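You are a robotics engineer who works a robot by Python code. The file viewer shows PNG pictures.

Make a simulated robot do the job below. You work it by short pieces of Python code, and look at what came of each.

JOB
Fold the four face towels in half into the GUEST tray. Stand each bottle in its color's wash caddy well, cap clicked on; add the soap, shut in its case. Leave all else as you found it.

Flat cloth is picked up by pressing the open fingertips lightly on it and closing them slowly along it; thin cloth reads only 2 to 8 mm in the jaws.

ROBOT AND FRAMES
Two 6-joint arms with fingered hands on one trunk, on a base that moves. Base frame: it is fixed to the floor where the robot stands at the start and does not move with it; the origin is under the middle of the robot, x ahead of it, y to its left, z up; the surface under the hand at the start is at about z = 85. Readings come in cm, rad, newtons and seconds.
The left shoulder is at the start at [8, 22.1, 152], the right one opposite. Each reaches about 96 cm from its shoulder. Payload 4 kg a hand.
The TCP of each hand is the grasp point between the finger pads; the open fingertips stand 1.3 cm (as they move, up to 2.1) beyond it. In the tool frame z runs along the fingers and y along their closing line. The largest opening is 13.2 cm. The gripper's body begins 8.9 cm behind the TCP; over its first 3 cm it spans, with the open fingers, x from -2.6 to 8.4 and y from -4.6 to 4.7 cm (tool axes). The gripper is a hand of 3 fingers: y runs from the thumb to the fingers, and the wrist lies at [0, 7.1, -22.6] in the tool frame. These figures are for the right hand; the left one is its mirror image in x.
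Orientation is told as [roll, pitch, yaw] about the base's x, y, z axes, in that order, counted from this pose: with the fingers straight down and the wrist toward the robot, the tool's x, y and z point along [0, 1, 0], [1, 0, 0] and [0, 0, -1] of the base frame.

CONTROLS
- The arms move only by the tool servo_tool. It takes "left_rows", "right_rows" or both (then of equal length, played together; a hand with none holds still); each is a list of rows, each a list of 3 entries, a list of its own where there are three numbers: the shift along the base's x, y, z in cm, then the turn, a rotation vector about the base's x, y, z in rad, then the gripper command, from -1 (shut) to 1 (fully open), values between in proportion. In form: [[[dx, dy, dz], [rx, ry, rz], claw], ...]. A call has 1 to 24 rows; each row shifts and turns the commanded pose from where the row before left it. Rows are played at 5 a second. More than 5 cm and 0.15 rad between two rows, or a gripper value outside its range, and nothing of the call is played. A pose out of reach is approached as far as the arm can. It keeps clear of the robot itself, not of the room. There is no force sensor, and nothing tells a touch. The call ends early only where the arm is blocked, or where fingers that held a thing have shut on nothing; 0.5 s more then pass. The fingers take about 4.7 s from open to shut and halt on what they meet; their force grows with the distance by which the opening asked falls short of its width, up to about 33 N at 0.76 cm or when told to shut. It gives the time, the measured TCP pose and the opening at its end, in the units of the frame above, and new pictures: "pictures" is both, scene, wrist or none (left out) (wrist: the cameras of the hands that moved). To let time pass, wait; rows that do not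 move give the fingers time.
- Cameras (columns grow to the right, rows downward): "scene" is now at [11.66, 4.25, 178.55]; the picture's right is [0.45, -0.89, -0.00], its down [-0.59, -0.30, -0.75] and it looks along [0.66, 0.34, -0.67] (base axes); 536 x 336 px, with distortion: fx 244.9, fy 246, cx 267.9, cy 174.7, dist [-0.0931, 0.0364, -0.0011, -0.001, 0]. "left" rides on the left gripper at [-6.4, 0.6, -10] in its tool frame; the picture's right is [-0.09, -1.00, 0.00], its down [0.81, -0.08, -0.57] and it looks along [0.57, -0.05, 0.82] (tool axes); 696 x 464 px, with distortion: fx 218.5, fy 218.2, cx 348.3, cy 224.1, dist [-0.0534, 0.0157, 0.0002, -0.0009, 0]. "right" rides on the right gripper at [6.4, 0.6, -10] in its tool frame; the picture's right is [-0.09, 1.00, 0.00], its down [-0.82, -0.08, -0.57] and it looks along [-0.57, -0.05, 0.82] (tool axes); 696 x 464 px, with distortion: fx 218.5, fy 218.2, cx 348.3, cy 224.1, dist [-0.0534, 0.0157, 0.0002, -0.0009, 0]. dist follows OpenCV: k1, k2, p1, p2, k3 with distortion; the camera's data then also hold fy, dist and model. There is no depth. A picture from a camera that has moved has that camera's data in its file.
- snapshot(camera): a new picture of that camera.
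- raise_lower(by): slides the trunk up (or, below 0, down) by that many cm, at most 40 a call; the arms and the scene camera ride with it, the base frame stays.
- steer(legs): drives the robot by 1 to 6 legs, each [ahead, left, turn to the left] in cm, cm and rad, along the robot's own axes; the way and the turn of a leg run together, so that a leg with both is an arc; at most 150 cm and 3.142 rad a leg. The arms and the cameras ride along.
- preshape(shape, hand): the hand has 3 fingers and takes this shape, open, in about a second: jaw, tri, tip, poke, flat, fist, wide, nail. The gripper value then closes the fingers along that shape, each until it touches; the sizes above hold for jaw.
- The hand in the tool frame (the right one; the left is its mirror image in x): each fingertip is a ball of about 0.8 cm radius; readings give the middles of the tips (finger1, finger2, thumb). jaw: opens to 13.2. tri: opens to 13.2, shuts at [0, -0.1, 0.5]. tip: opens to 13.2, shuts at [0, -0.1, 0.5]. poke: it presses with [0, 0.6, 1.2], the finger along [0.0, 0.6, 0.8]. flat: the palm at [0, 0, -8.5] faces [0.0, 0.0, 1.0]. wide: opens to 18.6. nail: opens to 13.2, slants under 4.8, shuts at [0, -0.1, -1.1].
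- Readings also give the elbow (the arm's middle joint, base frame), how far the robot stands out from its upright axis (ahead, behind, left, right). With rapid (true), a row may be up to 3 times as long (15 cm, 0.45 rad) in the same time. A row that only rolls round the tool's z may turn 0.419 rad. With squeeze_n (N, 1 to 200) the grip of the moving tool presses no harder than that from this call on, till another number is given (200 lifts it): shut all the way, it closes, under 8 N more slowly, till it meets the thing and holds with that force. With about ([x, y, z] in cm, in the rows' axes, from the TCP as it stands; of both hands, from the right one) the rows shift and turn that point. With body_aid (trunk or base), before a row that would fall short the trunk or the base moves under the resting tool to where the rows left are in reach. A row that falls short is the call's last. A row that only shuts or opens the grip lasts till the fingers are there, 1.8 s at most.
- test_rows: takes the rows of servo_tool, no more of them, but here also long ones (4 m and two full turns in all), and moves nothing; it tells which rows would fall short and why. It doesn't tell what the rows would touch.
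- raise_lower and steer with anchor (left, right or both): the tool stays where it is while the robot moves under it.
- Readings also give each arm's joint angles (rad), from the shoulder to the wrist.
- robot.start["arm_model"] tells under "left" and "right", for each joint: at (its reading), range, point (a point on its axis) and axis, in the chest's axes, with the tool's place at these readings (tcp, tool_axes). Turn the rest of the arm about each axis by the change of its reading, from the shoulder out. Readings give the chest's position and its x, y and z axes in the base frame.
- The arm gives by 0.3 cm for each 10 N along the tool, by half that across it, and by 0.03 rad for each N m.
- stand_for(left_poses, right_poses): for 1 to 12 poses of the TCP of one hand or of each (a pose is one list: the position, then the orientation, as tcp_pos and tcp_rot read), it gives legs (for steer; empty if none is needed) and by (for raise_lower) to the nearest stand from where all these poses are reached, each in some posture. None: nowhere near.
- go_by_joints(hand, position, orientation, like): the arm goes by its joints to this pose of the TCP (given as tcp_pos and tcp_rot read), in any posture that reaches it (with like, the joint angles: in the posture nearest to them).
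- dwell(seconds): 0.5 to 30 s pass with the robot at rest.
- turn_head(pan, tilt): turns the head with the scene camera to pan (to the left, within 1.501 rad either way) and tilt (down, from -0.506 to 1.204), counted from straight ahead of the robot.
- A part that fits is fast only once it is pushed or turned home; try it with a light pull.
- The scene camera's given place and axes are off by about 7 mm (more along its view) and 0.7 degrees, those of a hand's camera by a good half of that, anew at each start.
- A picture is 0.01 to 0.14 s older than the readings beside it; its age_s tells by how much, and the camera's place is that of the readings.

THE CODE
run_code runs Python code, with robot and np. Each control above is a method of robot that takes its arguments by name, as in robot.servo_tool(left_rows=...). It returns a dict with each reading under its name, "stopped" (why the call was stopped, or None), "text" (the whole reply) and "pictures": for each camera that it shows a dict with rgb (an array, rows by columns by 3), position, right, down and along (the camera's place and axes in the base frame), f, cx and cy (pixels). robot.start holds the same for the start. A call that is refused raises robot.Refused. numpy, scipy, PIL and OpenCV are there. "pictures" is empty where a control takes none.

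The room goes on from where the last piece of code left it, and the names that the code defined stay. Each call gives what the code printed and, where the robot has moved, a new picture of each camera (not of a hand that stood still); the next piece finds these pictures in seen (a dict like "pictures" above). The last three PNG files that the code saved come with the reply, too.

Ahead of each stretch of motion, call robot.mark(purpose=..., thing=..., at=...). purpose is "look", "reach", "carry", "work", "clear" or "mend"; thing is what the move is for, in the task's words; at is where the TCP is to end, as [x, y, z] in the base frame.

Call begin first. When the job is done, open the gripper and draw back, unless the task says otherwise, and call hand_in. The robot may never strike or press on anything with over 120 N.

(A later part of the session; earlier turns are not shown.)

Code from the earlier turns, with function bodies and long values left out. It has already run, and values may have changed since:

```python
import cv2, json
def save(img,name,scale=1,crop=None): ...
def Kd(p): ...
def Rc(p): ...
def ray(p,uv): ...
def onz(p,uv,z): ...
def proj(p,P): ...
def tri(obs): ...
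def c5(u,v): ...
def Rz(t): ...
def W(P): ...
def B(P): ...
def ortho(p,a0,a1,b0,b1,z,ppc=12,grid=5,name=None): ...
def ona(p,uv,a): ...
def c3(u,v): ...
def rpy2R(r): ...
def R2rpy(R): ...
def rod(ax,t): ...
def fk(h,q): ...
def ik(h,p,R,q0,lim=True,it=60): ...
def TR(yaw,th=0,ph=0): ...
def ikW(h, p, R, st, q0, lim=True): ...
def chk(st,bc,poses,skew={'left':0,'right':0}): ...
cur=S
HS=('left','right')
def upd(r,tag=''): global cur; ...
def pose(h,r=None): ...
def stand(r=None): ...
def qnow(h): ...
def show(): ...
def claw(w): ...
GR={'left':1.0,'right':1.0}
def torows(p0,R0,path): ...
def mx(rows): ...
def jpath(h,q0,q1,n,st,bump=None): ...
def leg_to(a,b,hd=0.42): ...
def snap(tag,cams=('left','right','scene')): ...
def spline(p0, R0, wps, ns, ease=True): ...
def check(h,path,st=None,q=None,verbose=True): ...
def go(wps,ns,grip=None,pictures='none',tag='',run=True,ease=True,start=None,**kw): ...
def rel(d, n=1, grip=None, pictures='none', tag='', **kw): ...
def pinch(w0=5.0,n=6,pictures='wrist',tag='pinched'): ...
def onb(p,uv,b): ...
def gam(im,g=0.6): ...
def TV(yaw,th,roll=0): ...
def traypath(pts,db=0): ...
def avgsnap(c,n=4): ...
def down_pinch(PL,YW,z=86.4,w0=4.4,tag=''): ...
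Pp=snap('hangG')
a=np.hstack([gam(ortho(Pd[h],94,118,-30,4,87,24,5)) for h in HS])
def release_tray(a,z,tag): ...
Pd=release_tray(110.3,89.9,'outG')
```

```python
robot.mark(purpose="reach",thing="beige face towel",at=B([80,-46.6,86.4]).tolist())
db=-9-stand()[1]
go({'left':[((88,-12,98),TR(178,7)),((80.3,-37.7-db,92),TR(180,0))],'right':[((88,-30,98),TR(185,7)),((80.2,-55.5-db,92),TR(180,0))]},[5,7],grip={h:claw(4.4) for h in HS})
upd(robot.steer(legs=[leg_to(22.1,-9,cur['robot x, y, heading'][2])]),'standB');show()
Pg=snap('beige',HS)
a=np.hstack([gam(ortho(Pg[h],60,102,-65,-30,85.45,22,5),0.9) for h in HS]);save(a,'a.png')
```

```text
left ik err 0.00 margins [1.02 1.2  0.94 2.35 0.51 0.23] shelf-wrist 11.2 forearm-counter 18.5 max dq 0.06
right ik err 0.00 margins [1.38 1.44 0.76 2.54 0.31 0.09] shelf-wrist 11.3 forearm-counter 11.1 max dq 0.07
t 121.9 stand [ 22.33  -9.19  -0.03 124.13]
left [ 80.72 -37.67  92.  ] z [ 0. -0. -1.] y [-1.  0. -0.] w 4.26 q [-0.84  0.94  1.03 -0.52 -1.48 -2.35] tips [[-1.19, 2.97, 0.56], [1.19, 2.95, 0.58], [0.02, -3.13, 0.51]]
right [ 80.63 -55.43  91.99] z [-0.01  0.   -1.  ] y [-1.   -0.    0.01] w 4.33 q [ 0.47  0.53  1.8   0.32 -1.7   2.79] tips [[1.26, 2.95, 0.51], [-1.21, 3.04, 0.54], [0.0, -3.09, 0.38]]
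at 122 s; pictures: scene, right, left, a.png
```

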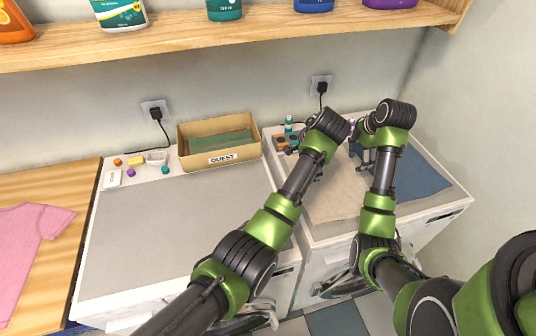

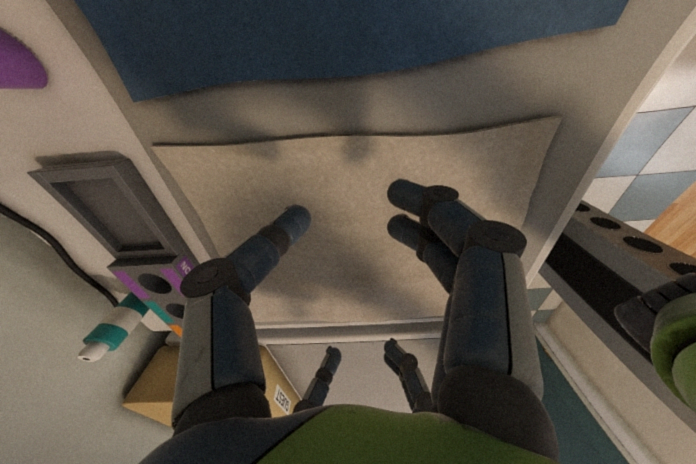

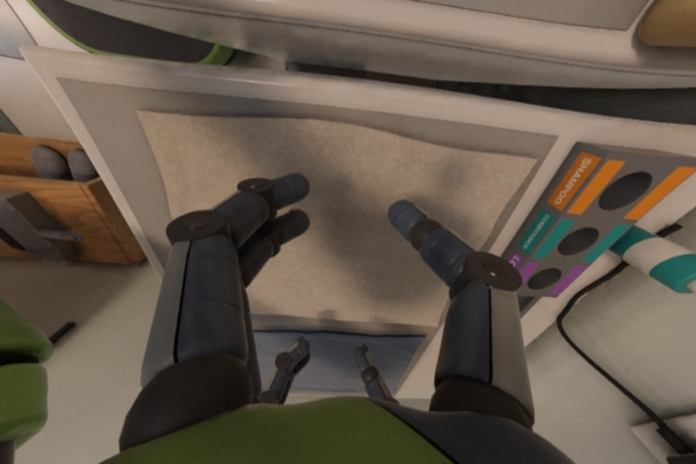

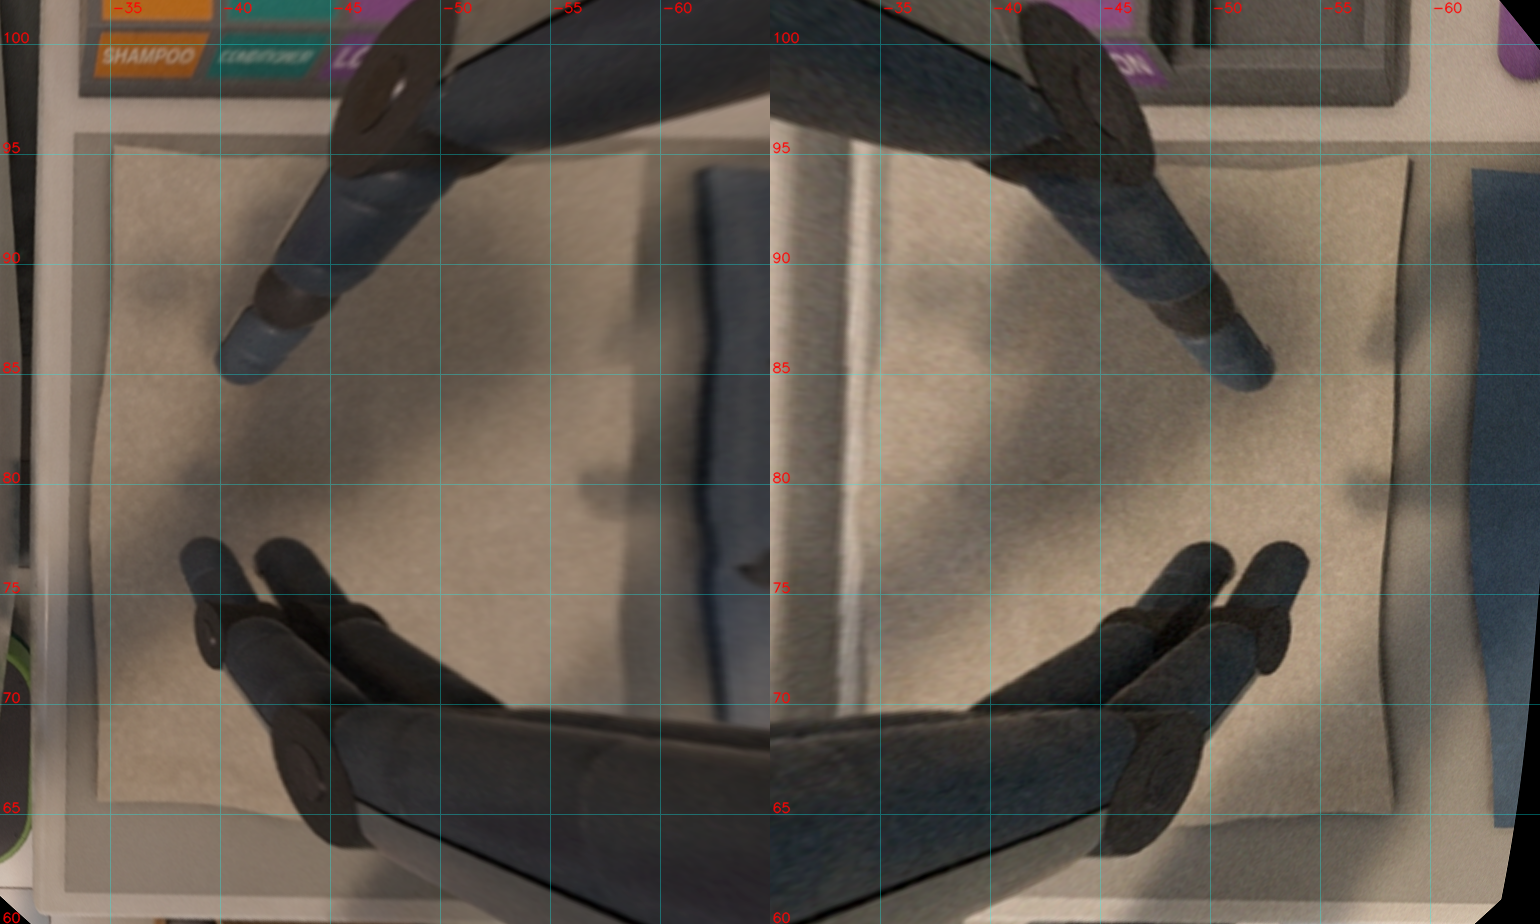

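```python
PL={'left':(80.35,-37.3),'right':(79.95,-55.1)};YW={'left':179,'right':179}
Pp=down_pinch(PL,YW,tag='pinchB')
```

```text
left ik err 0.01 margins [1.02 1.22 0.92 2.35 0.54 0.65] shelf-wrist 22.6 forearm-counter 19.2 max dq 0.02
right ik err 0.01 margins [1.39 1.6  0.77 2.55 0.31 0.22] shelf-wrist 22.6 forearm-counter 10.8 max dq 0.03
touch z [np.float64(86.71), np.float64(86.79)]
STOPPED: stopped in row 1 (right hand): the held thing left the tool; the commanded pose is now the measured one
t 125.2 stand [ 22.33  -9.19  -0.03 124.13]
left [ 80.31 -37.27  86.51] z [-0.02 -0.   -1.  ] y [-1.    0.02  0.02] w 1.49 q [-0.84  0.88  0.98 -0.5  -1.39 -2.32] tips [[-1.22, 1.03, 0.3], [1.18, 0.85, 0.23], [0.05, -0.72, 0.0]]
right [ 80.09 -55.08  86.93] z [-0.01 -0.   -1.  ] y [-1.    0.02  0.01] w 4.18 q [ 0.46  0.45  1.77  0.29 -1.59  2.77] tips [[1.17, 3.15, 0.7], [-1.25, 3.19, 0.64], [-0.07, -3.22, 0.51]]
at 125 s; pictures: scene, right, left, a.png
```

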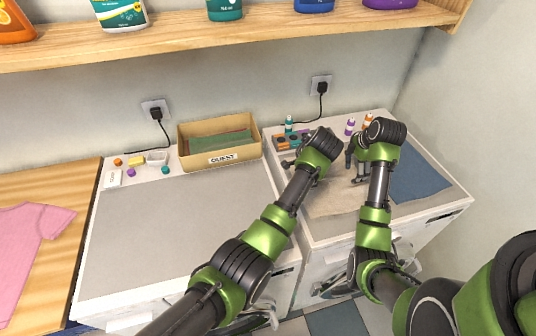

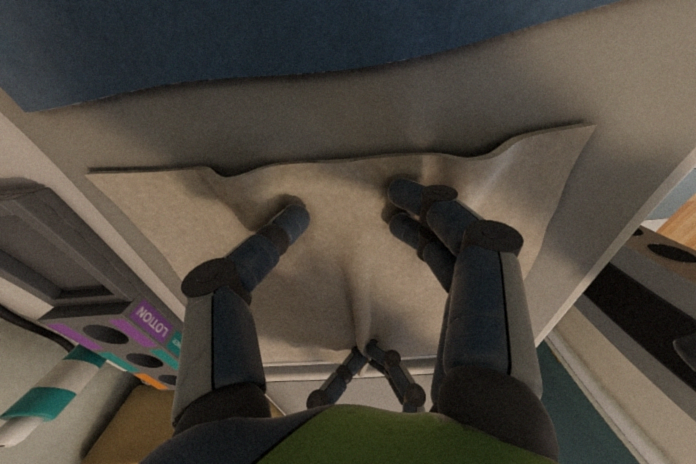

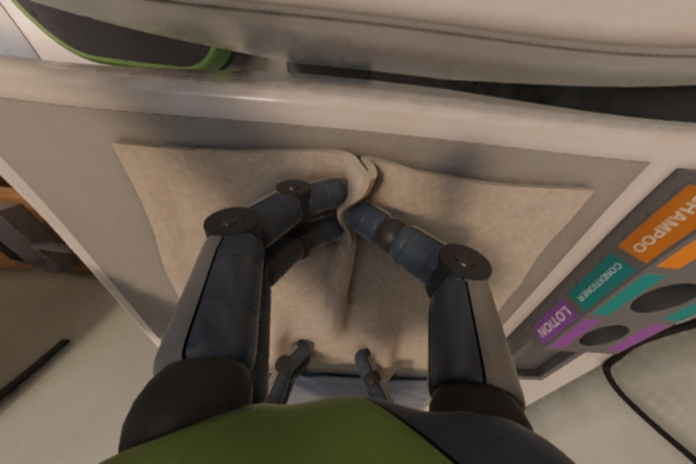

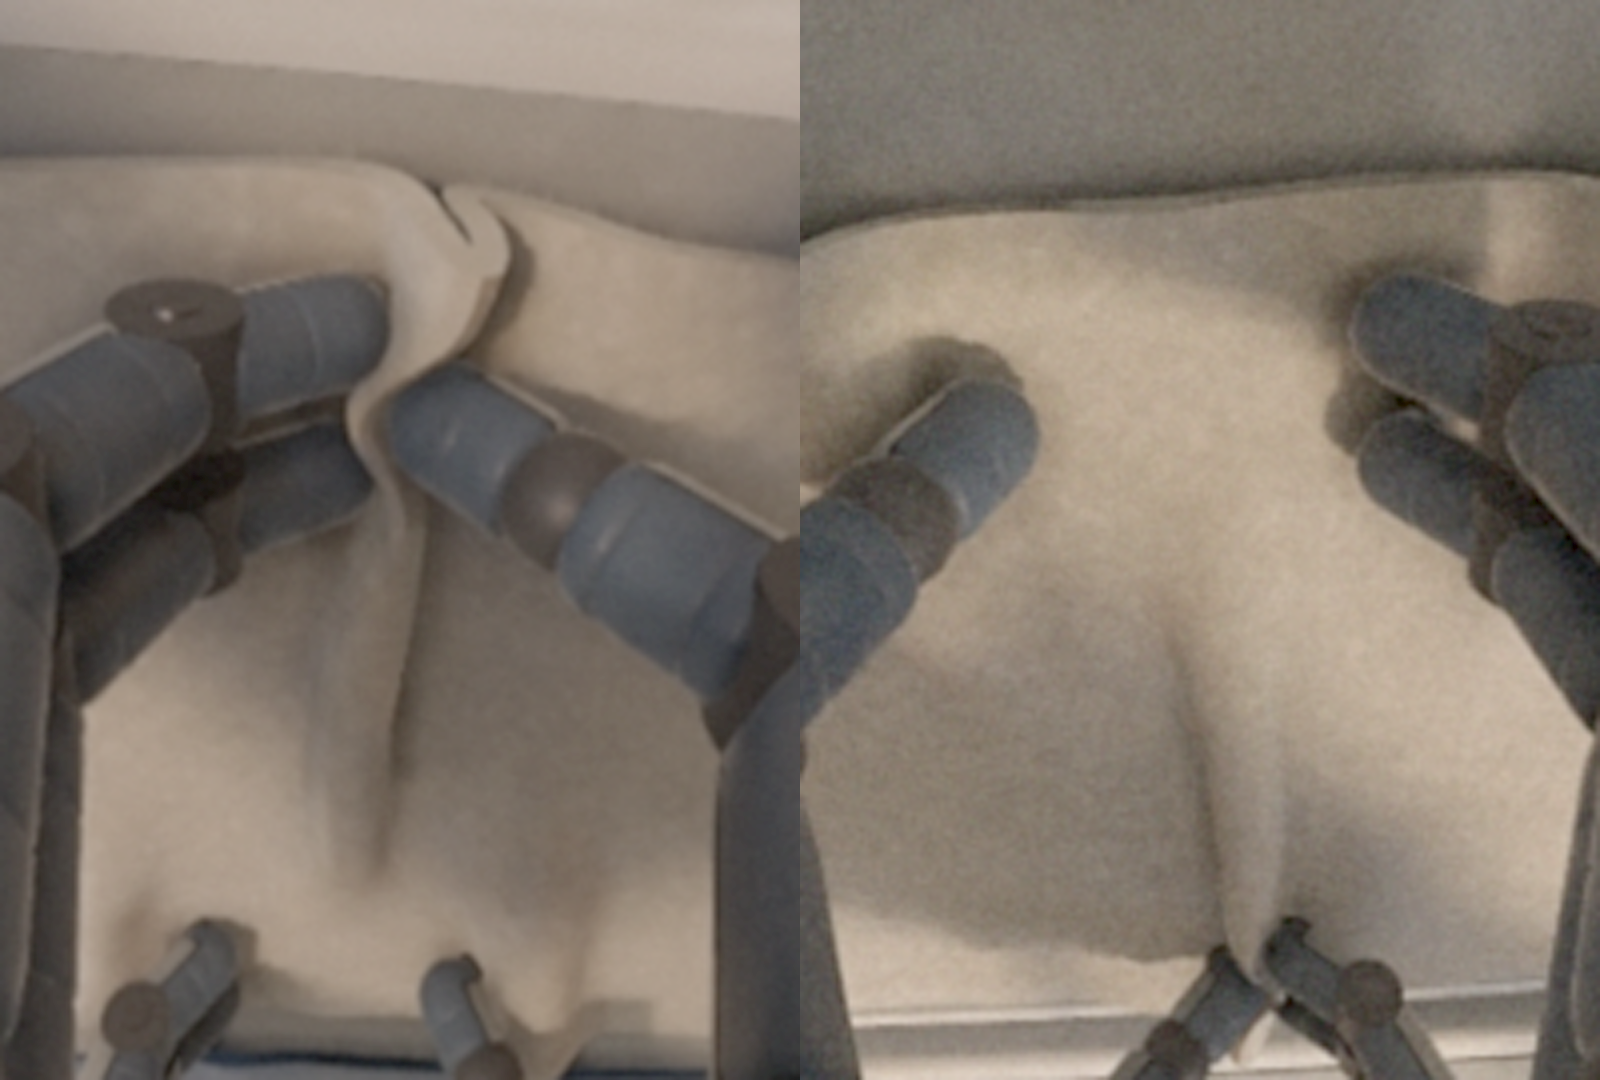

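```python
print(cur['text'])
rr=[[[0,0,-0.3 if i==0 else 0],[0,0,0],claw(w)] for i,w in enumerate((3.4,2.5,1.6,0.8,0))]
upd(robot.servo_tool(right_rows=rr,pictures='wrist'),'pinchB2');show()
Pp={h:avgsnap(h,2) for h in HS}
save(np.hstack([gam(cv2.resize(Pp[h]['rgb'][110:380,250:450],None,fx=4,fy=4,interpolation=cv2.INTER_CUBIC),0.8) for h in HS]),'a.png')
save(np.hstack([gam(ortho(Pp[h],60,102,-65,-30,85.45,22,5),0.8) for h in HS]),'b.png')
```

```text
t: 125.2
left_tcp_pos: [88.53, -0.93, 86.51]
left_tcp_rot: [0.003, -0.018, -2.735]
left_gripper_width: 1.49
left_shape: jaw
left_fingertips: [[-1.22, 1.03, 0.3], [1.18, 0.85, 0.23], [0.05, -0.72, 0.0]]
left_joint angles: [-0.836, 0.881, 0.0, 0.979, -0.499, -1.388, -2.321]
left_elbow: [51.4, 11.0, 103.2]
right_tcp_pos: [95.66, -17.25, 86.93]
right_tcp_rot: [0.003, -0.014, -2.735]
right_gripper_width: 4.18
right_shape: jaw
right_fingertips: [[1.17, 3.15, 0.7], [-1.25, 3.19, 0.64], [-0.07, -3.22, 0.51]]
right_joint angles: [0.464, 0.449, 0.0, 1.775, 0.291, -1.593, 2.766]
right_elbow: [59.8, -17.8, 92.0]
left joints allow a turn about the tool's z of: [0.524, -0.698]
right joints allow a turn about the tool's z of: [0.175, -1.047]
trunk travel left (down, up): [-49.4, 34.6]
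robot x, y, heading: [24.13, 0.81, 0.396]
stands out: [66.0, 29.0, 32.0, 53.0]
chest position: [24.56, 0.85, 124.13]
chest axes: [[0.9228, 0.3853, -0.0023], [-0.3853, 0.9228, 0.0014], [0.0026, -0.0004, 1.0]]
head pan, tilt: [-0.25, 0.852]
stopped in row 1 (right hand): the held thing left the tool; the commanded pose is now the measured one
t 145.6 stand [ 22.33  -9.19  -0.03 124.13]
left [ 80.32 -37.26  86.67] z [-0.02 -0.   -1.  ] y [-1.    0.02  0.02] w 0.69 q [-0.84  0.88  0.98 -0.5  -1.39 -2.32] tips [[-1.27, 0.92, 0.5], [1.12, 0.92, 0.49], [0.05, -1.13, 0.34]]
right [ 80.12 -55.1   86.82] z [-0.01 -0.01 -1.  ] y [-1.    0.02  0.01] w 3.49 q [ 0.46  0.45  1.77  0.29 -1.58  2.77] tips [[1.13, 2.67, 0.51], [-1.19, 2.57, 0.46], [-0.03, -2.72, 0.43]]
at 146 s; pictures: scene, right, left, a.png, b.png
```

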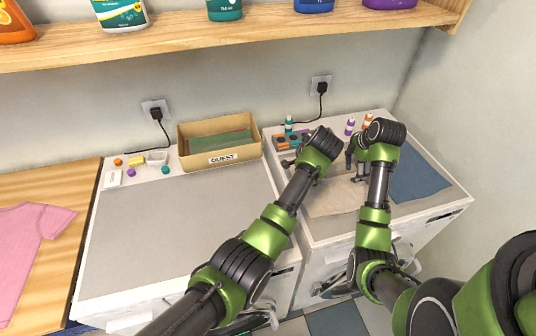

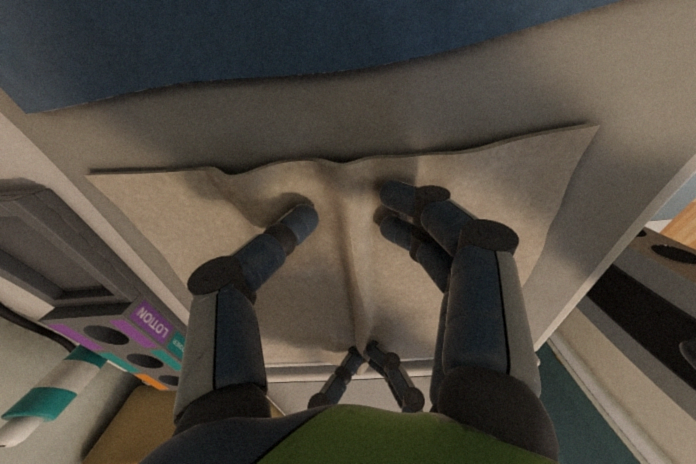

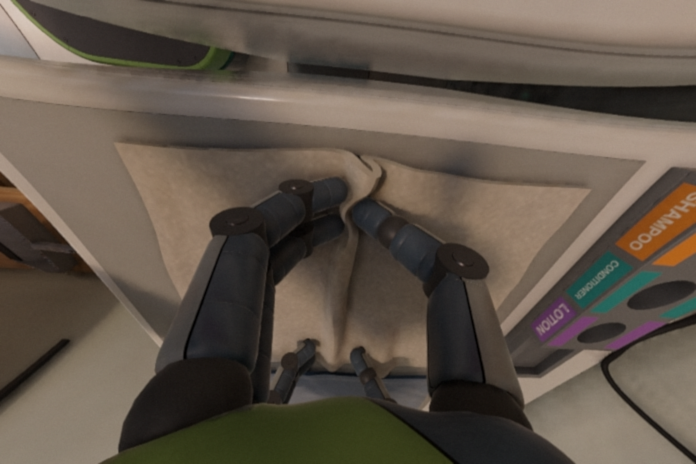

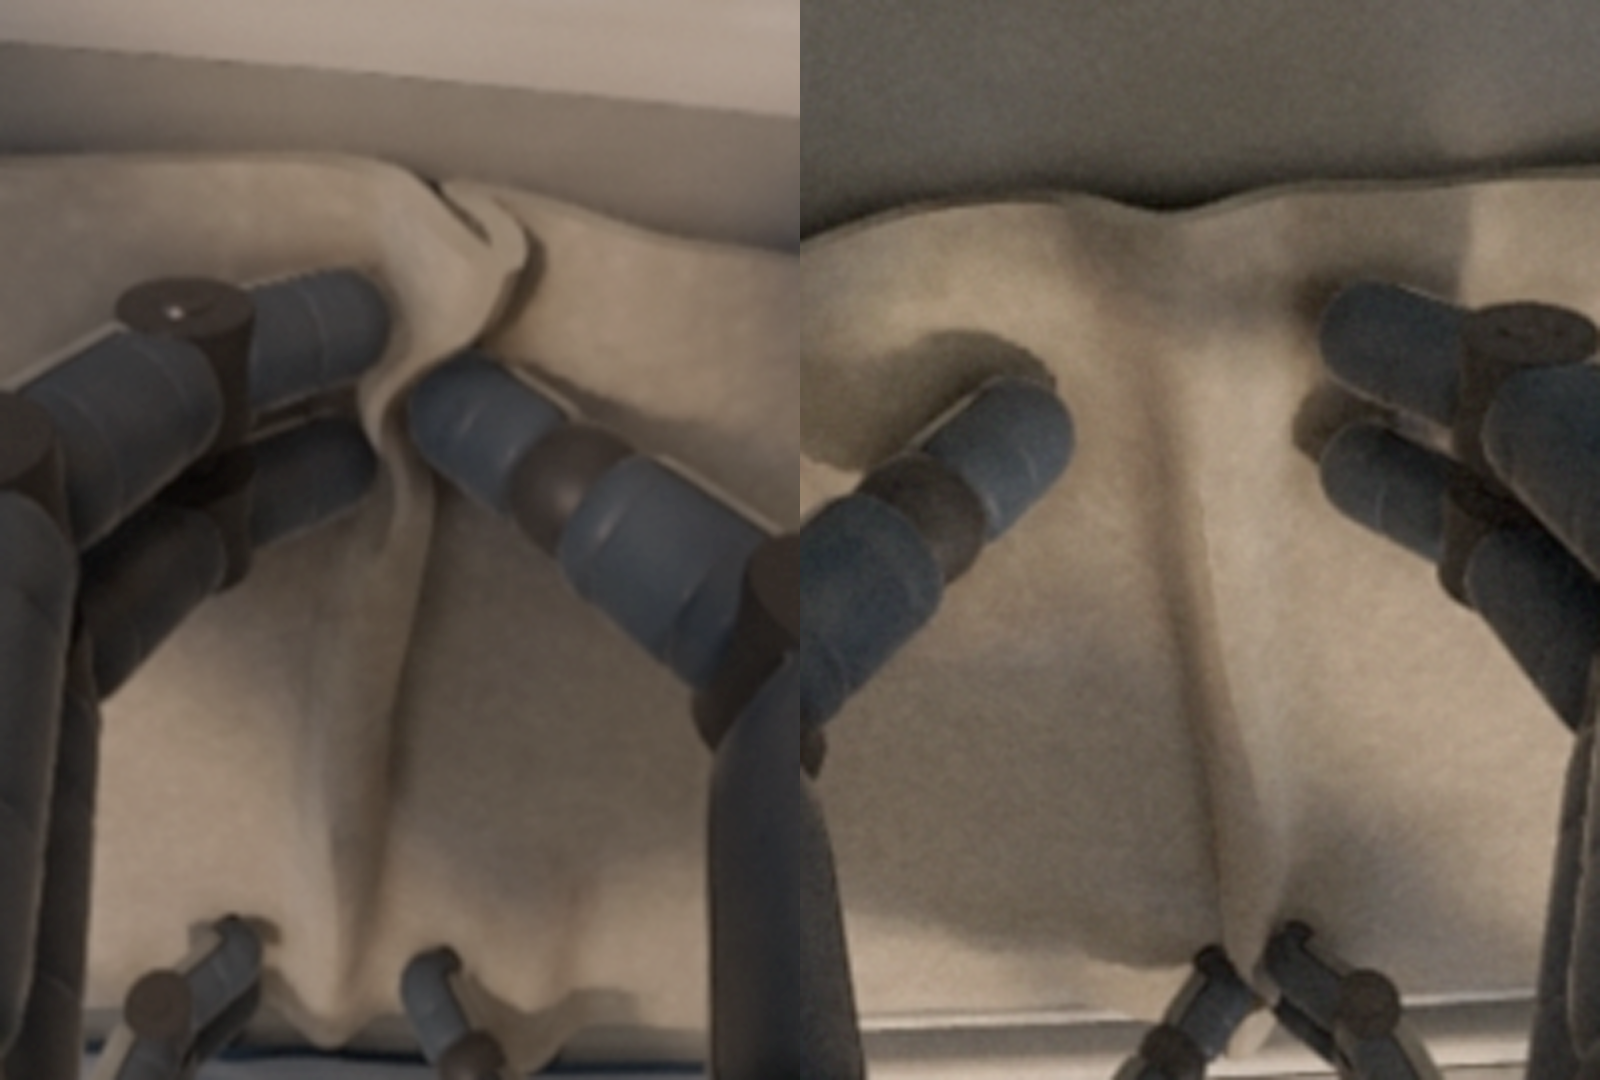

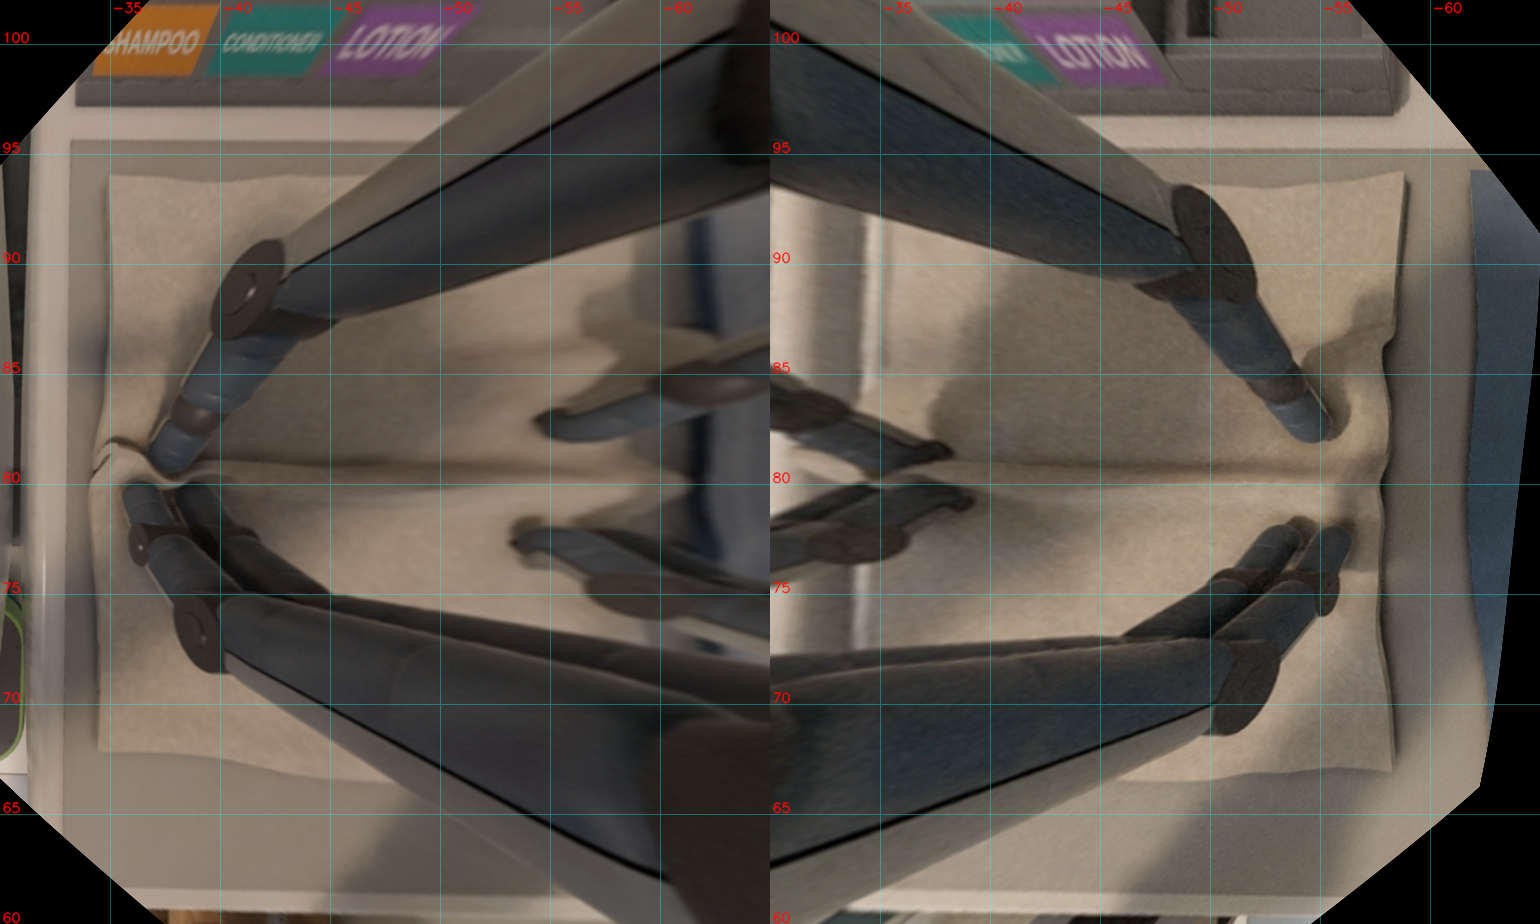

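```python
print(cur['text'])
r=robot.snapshot(camera='right');print(r['text'])
```

```text
t: 145.6
left_tcp_pos: [88.54, -0.92, 86.67]
left_tcp_rot: [0.003, -0.016, -2.735]
left_gripper_width: 0.69
left_shape: jaw
left_fingertips: [[-1.27, 0.92, 0.5], [1.12, 0.92, 0.49], [0.05, -1.13, 0.34]]
left_joint angles: [-0.836, 0.883, 0.0, 0.979, -0.499, -1.388, -2.321]
left_elbow: [51.5, 11.0, 103.3]
right_tcp_pos: [95.69, -17.26, 86.82]
right_tcp_rot: [0.005, -0.01, -2.737]
right_gripper_width: 3.49
right_shape: jaw
right_fingertips: [[1.13, 2.67, 0.51], [-1.19, 2.57, 0.46], [-0.03, -2.72, 0.43]]
right_joint angles: [0.464, 0.445, 0.0, 1.773, 0.29, -1.585, 2.765]
right_elbow: [59.7, -17.8, 91.9]
right joints allow a turn about the tool's z of: [0.175, -1.047]
trunk travel left (down, up): [-49.4, 34.6]
robot x, y, heading: [24.13, 0.81, 0.396]
stands out: [66.0, 29.0, 32.0, 53.0]
chest position: [24.47, 0.83, 124.13]
chest axes: [[0.9228, 0.3852, -0.0016], [-0.3852, 0.9228, 0.0012], [0.0019, -0.0005, 1.0]]
head pan, tilt: [-0.25, 0.852]
taken
at 146 s; pictures: none, as the robot has not moved
```

```python
rw=[[[0,0,0],[0,0,0],-1.0]]*2
upd(robot.servo_tool(left_rows=rw,right_rows=rw,squeeze_n=200,pictures='wrist'),'pinchB3');show()
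Pp=cur['pictures']
save(np.hstack([gam(cv2.resize(Pp[h]['rgb'][110:380,250:450],None,fx=4,fy=4,interpolation=cv2.INTER_CUBIC),0.8) for h in HS]),'a.png')
```

```text
t 146.5 stand [ 22.33  -9.19  -0.03 124.13]
left [ 80.26 -37.29  86.55] z [-0.02 -0.   -1.  ] y [-1.    0.02  0.02] w 0.69 q [-0.84  0.88  0.98 -0.5  -1.39 -2.32] tips [[-1.19, 0.65, 0.26], [1.15, 0.66, 0.31], [0.02, -0.77, -0.02]]
right [ 80.1  -55.1   86.82] z [-0.01 -0.01 -1.  ] y [-1.    0.02  0.01] w 3.42 q [ 0.46  0.45  1.77  0.29 -1.59  2.77] tips [[1.13, 2.67, 0.61], [-1.2, 2.47, 0.5], [-0.03, -2.72, 0.43]]
at 147 s; pictures: scene, a.png
```

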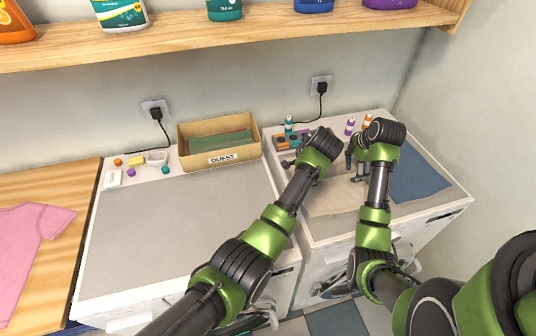

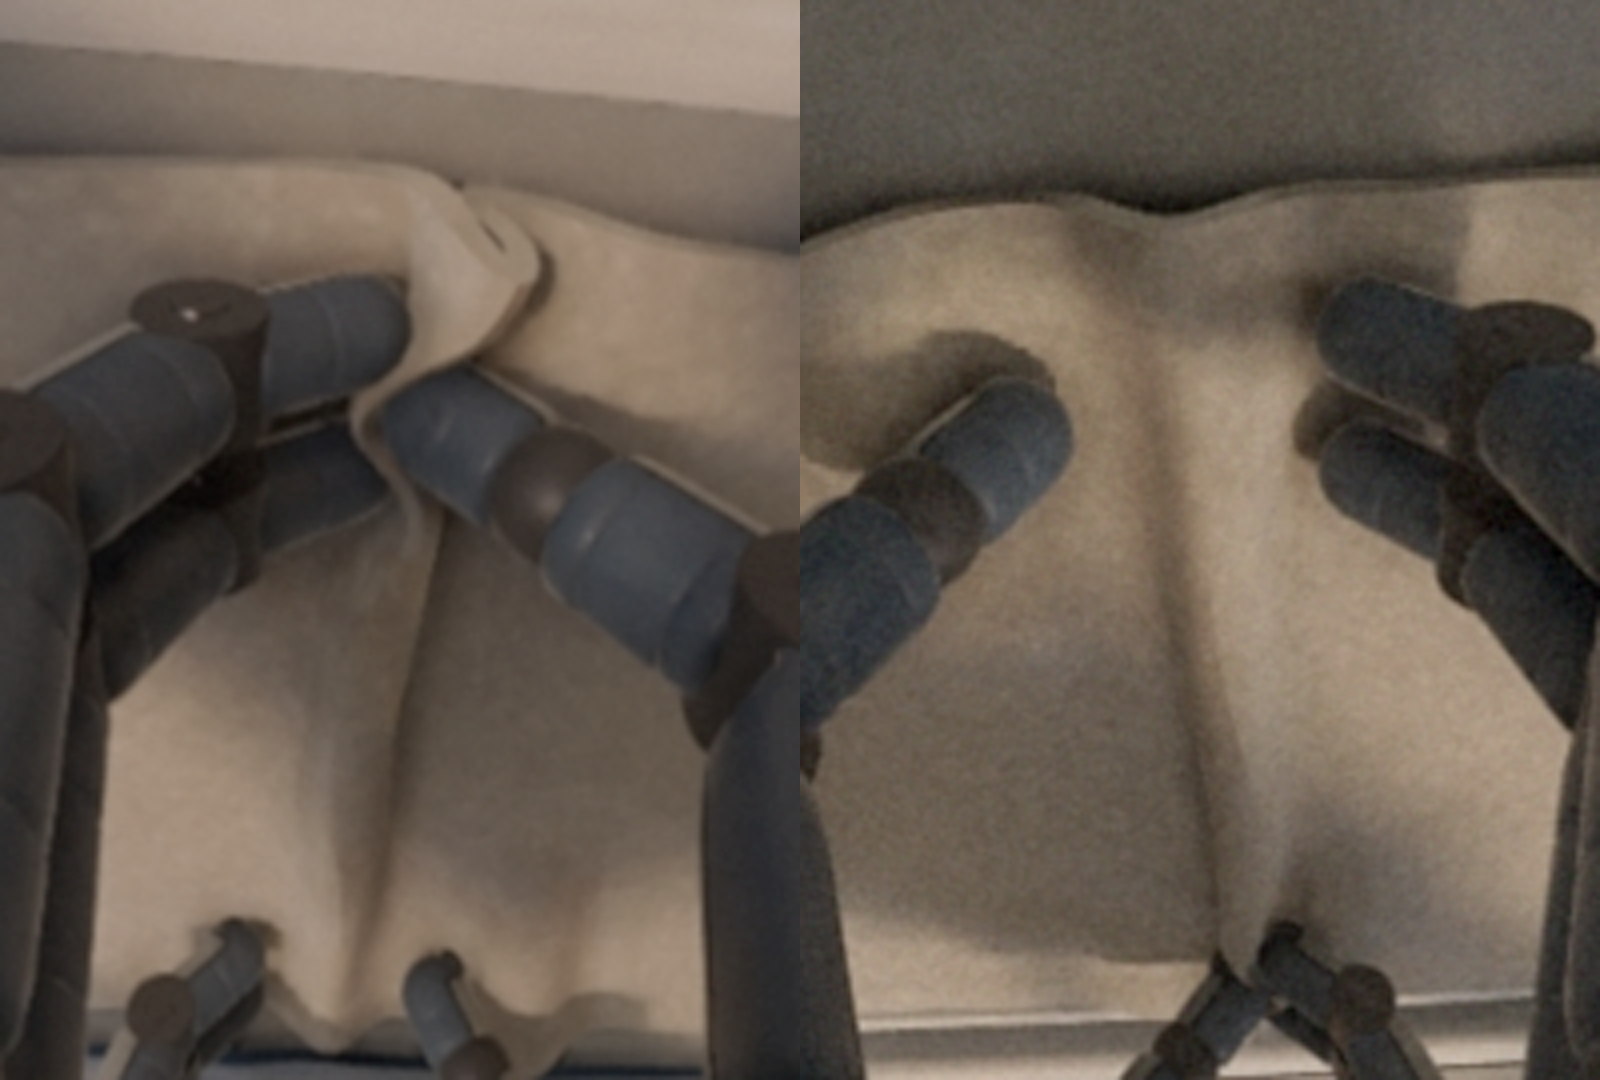

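```python
robot.mark(purpose="mend",thing="beige face towel",at=B([80.1,-55.1,86.6]).tolist())
rr=[[[0,0,0.6],[0,0,0],claw(4.4)],[[0,0,0.6],[0,0,0],claw(4.4)],[[0,0,0],[0,0,0],claw(4.4)]]
GR['left']=-1.0;GR['right']=claw(4.4)
upd(robot.servo_tool(right_rows=rr,pictures='wrist'),'reopenB');show()
Pp={h:avgsnap(h,2) for h in HS}
save(np.hstack([gam(ortho(Pp[h],60,102,-65,-30,85.45,22,5),0.8) for h in HS]),'b.png')
```

```text
t 147.7 stand [ 22.33  -9.19  -0.03 124.13]
left [ 80.3  -37.3   86.54] z [-0.02 -0.   -1.  ] y [-1.    0.02  0.02] w 0.69 q [-0.84  0.88  0.98 -0.5  -1.39 -2.32] tips [[-1.19, 0.65, 0.26], [1.15, 0.66, 0.31], [0.02, -0.77, -0.02]]
right [ 80.04 -55.11  87.58] z [-0.02 -0.   -1.  ] y [-1.    0.02  0.02] w 4.09 q [ 0.46  0.46  1.78  0.29 -1.61  2.77] tips [[1.18, 2.69, 0.57], [-1.27, 2.69, 0.49], [0.02, -2.88, 0.24]]
at 148 s; pictures: scene, right, b.png
```

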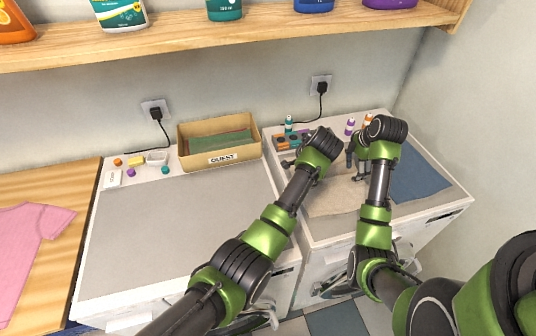

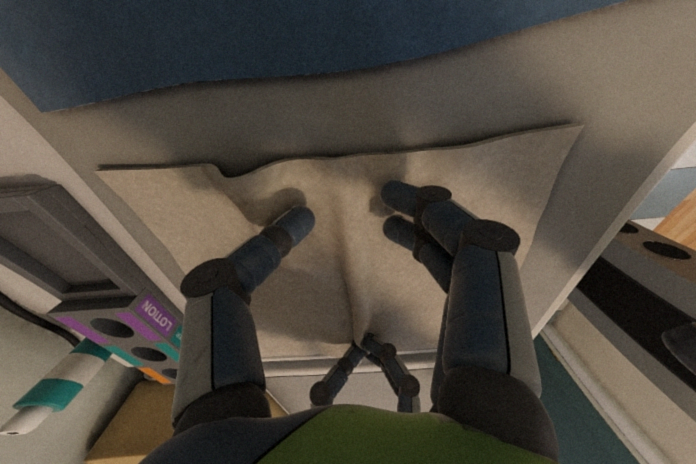

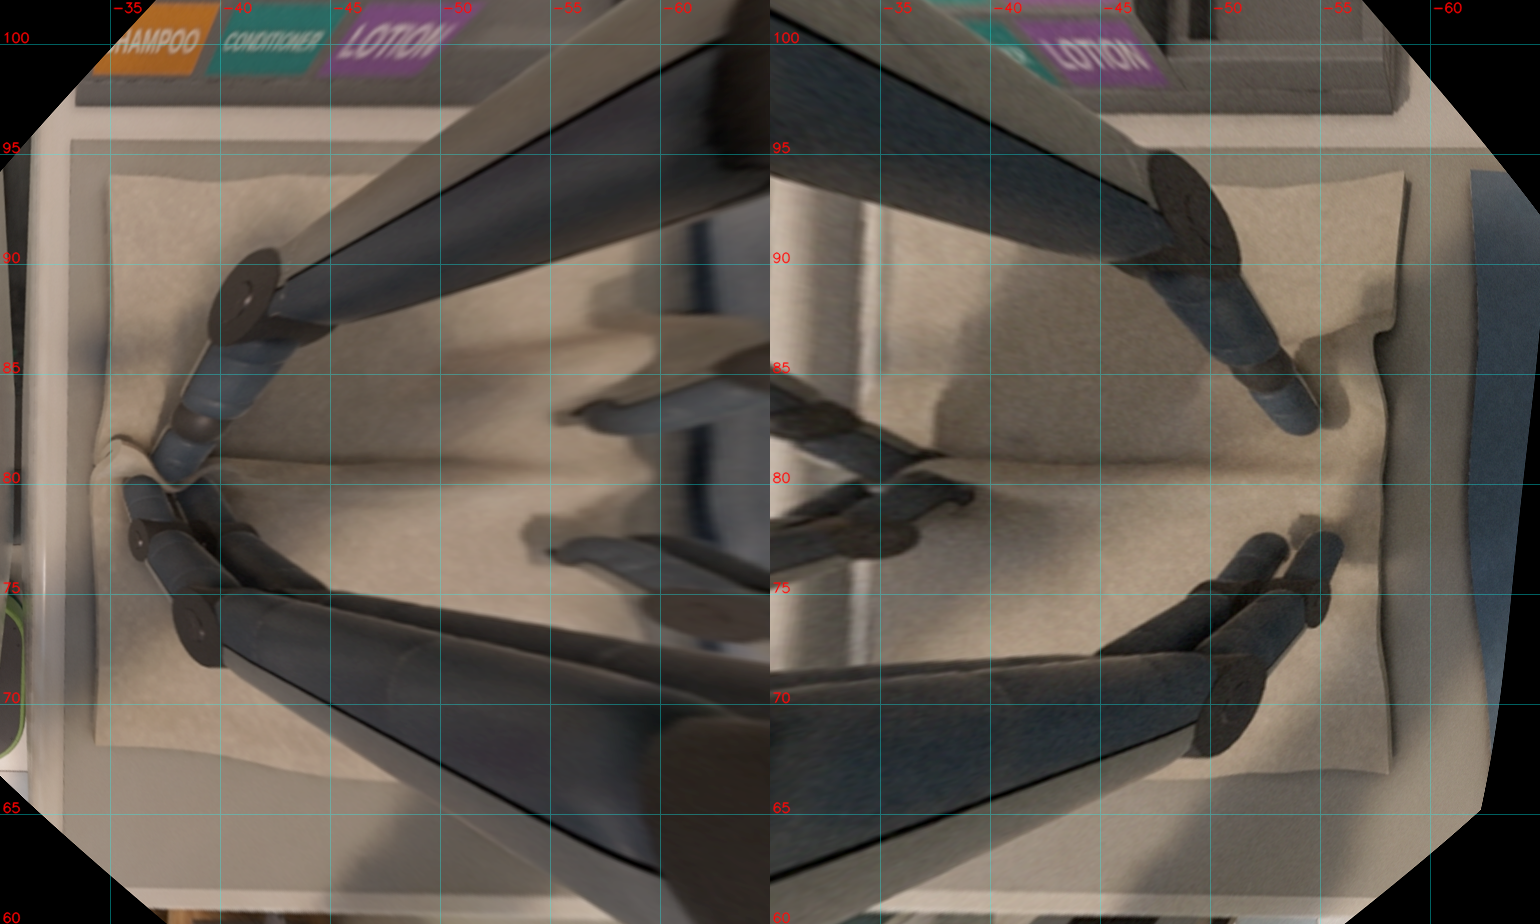

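```python
go({'right':[((80.7,-55.1,87.6),TR(179,-0.5)),((80.7,-55.1,86.6),TR(179,-0.5))]},[2,3],grip={'right':claw(4.8)})
print(pose('right')[0],cur['right_gripper_width'],cur['right_fingertips'])
rr=[[[0,0,0],[0,0,0],claw(w)] for w in (3.8,2.9,2.0,1.0,0)]
upd(robot.servo_tool(right_rows=rr,pictures='wrist'),'pinchB4');show();GR['right']=-1.0
Pp={h:avgsnap(h,2) for h in HS}
save(np.hstack([gam(cv2.resize(Pp[h]['rgb'][110:380,250:450],None,fx=4,fy=4,interpolation=cv2.INTER_CUBIC),0.8) for h in HS]),'a.png')
save(np.hstack([gam(ortho(Pp[h],60,102,-65,-30,85.45,22,5),0.8) for h in HS]),'b.png')
```

```text
right ik err 0.00 margins [1.4  1.61 0.8  2.57 0.39 0.23] shelf-wrist 24.7 forearm-counter 10.8 max dq 0.01
[ 80.7  -55.09  86.81] 4.85 [[1.2, 3.22, 0.49], [-1.21, 3.13, 0.45], [0.04, -3.35, 0.33]]
t 151.4 stand [ 22.33  -9.19  -0.03 124.13]
left [ 80.3  -37.3   86.54] z [-0.02 -0.   -1.  ] y [-1.    0.02  0.02] w 0.69 q [-0.84  0.88  0.98 -0.5  -1.39 -2.32] tips [[-1.19, 0.65, 0.26], [1.15, 0.66, 0.31], [0.02, -0.77, -0.02]]
right [ 80.7  -55.04  86.68] z [-0.01 -0.   -1.  ] y [-1.    0.02  0.01] w 1.28 q [ 0.46  0.45  1.76  0.29 -1.57  2.77] tips [[1.23, 0.87, 0.27], [-1.19, 0.92, 0.3], [0.05, -0.44, -0.1]]
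at 151 s; pictures: scene, right, a.png, b.png
```

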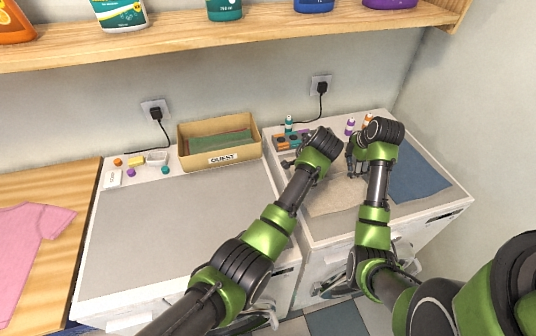

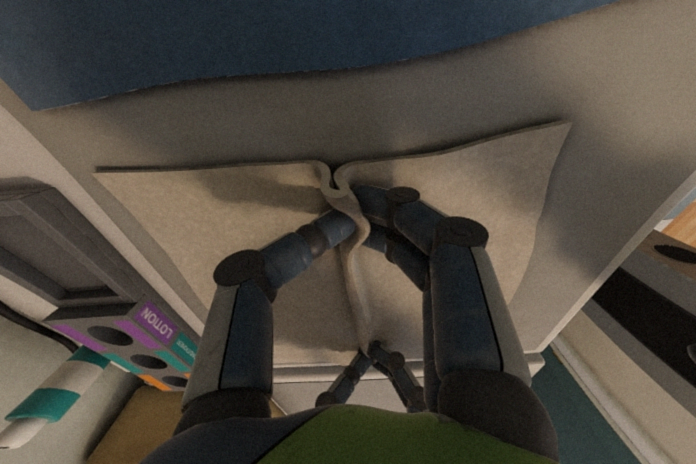

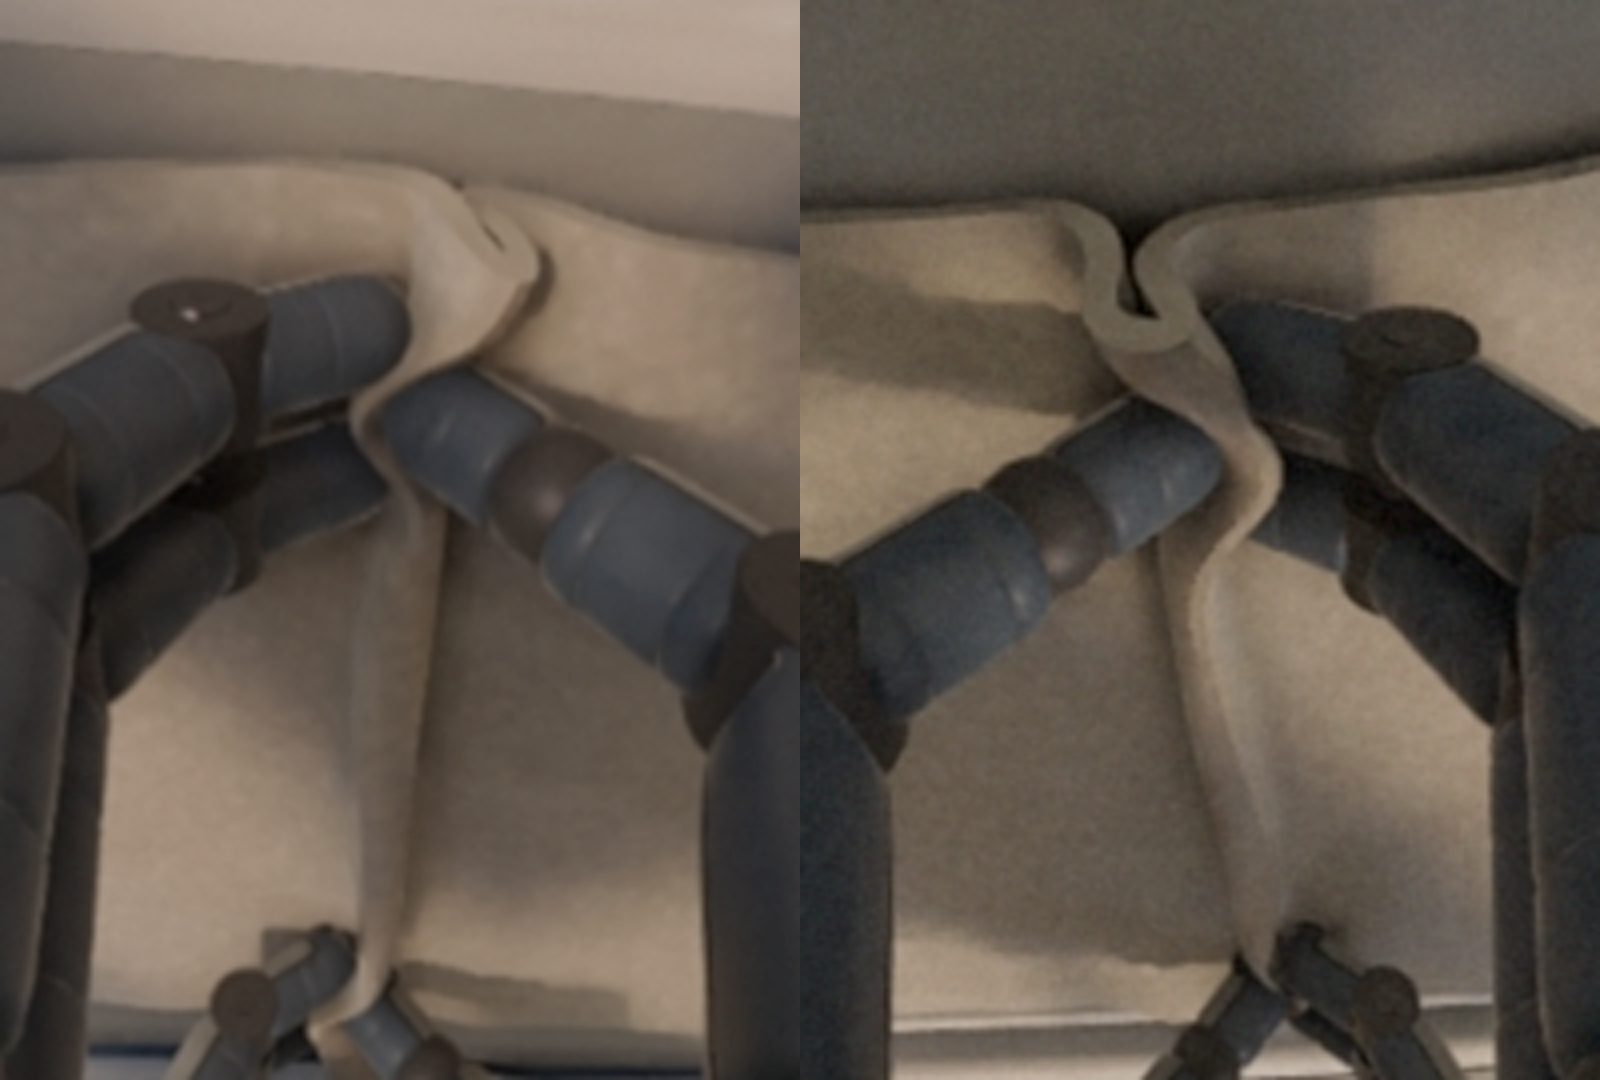

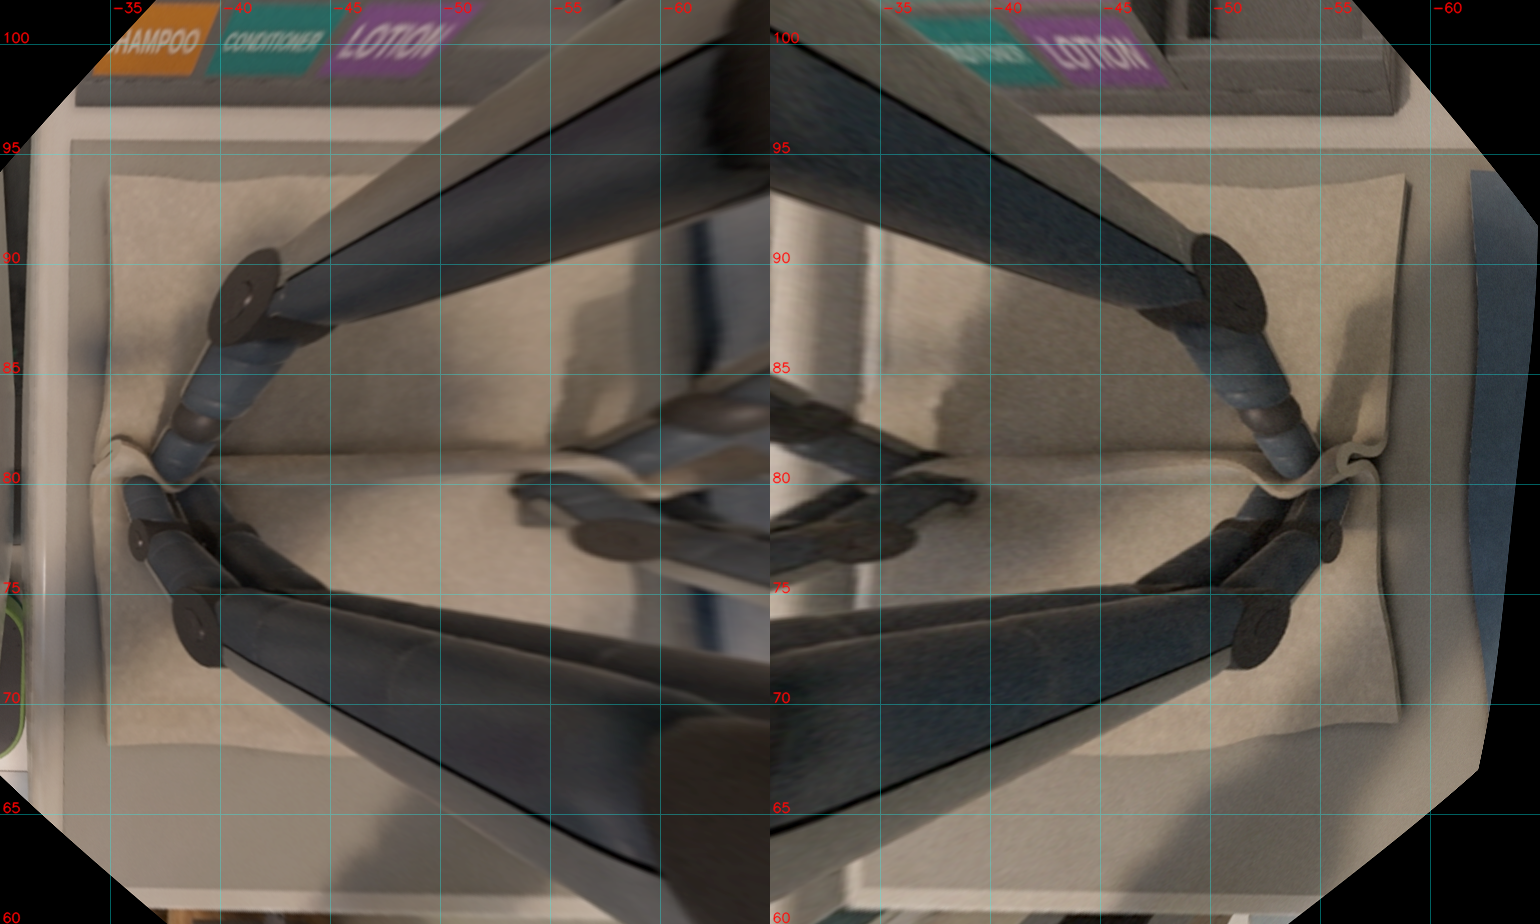

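```python
def lift_carry(name,bstand,ztop=102.5):
    robot.mark(purpose="work",thing=name,at=B([83,pose('left')[0][1]-9,100]).tolist())
    db=bstand-stand()[1];pl,pr=pose('left')[0],pose('right')[0];sep=pl[1]-pr[1]
    bl=-13.4+sep/2-db;br=-13.4-sep/2-db
    go({'left':[((pl[0],pl[1],91),TR(180,1)),((82,pl[1]+0.2*(bl-pl[1]),100.5),TV(-2,9,0)),((85,bl,ztop),TV(-4,15,1))],
        'right':[((pr[0],pr[1],91),TR(180,1)),((82,pr[1]+0.2*(br-pr[1]),100.5),TV(1,9,3)),((85,br,ztop),TV(3,15,9))]},[4,5,8])
    robot.mark(purpose="carry",thing=name,at=B([111,-13.4,91]).tolist())
    upd(robot.steer(legs=[leg_to(22.1,bstand,cur['robot x, y, heading'][2])]),'standT');show()
    Pp=snap('hang')
    save(np.hstack([gam(cv2.resize(Pp[h]['rgb'][60:380,230:470],None,fx=3.4,fy=3.4,interpolation=cv2.INTER_CUBIC),0.8) for h in HS]),'a.png')
    return sep
sep=lift_carry("beige face towel",4.0)
```

```text
left ik err 0.01 margins [1.02 1.24 0.77 2.28 0.39 0.2 ] shelf-wrist 20.2 forearm-counter 13.3 max dq 0.08
right ik err 0.01 margins [1.39 1.56 0.48 2.47 0.24 0.06] shelf-wrist 20.0 forearm-counter 10.0 max dq 0.06
t 157.7 stand [ 21.84   3.78  -0.03 124.13]
left [ 84.79  -4.52 102.38] z [ 0.26 -0.02 -0.96] y [-0.96  0.05 -0.26] w 0.67 q [-0.6   0.69  1.8  -0.46 -1.61 -2.8 ] tips [[-1.19, 0.63, 0.31], [1.22, 0.57, 0.34], [0.02, -0.77, -0.02]]
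right [ 84.82 -22.29 102.41] z [ 0.26  0.02 -0.97] y [-0.94 -0.21 -0.26] w 1.24 q [ 0.11  0.56  2.09  0.26 -1.7   2.94] tips [[1.23, 0.87, 0.27], [-1.19, 0.92, 0.3], [0.05, -0.44, -0.1]]
at 158 s; pictures: scene, right, left, a.png
```

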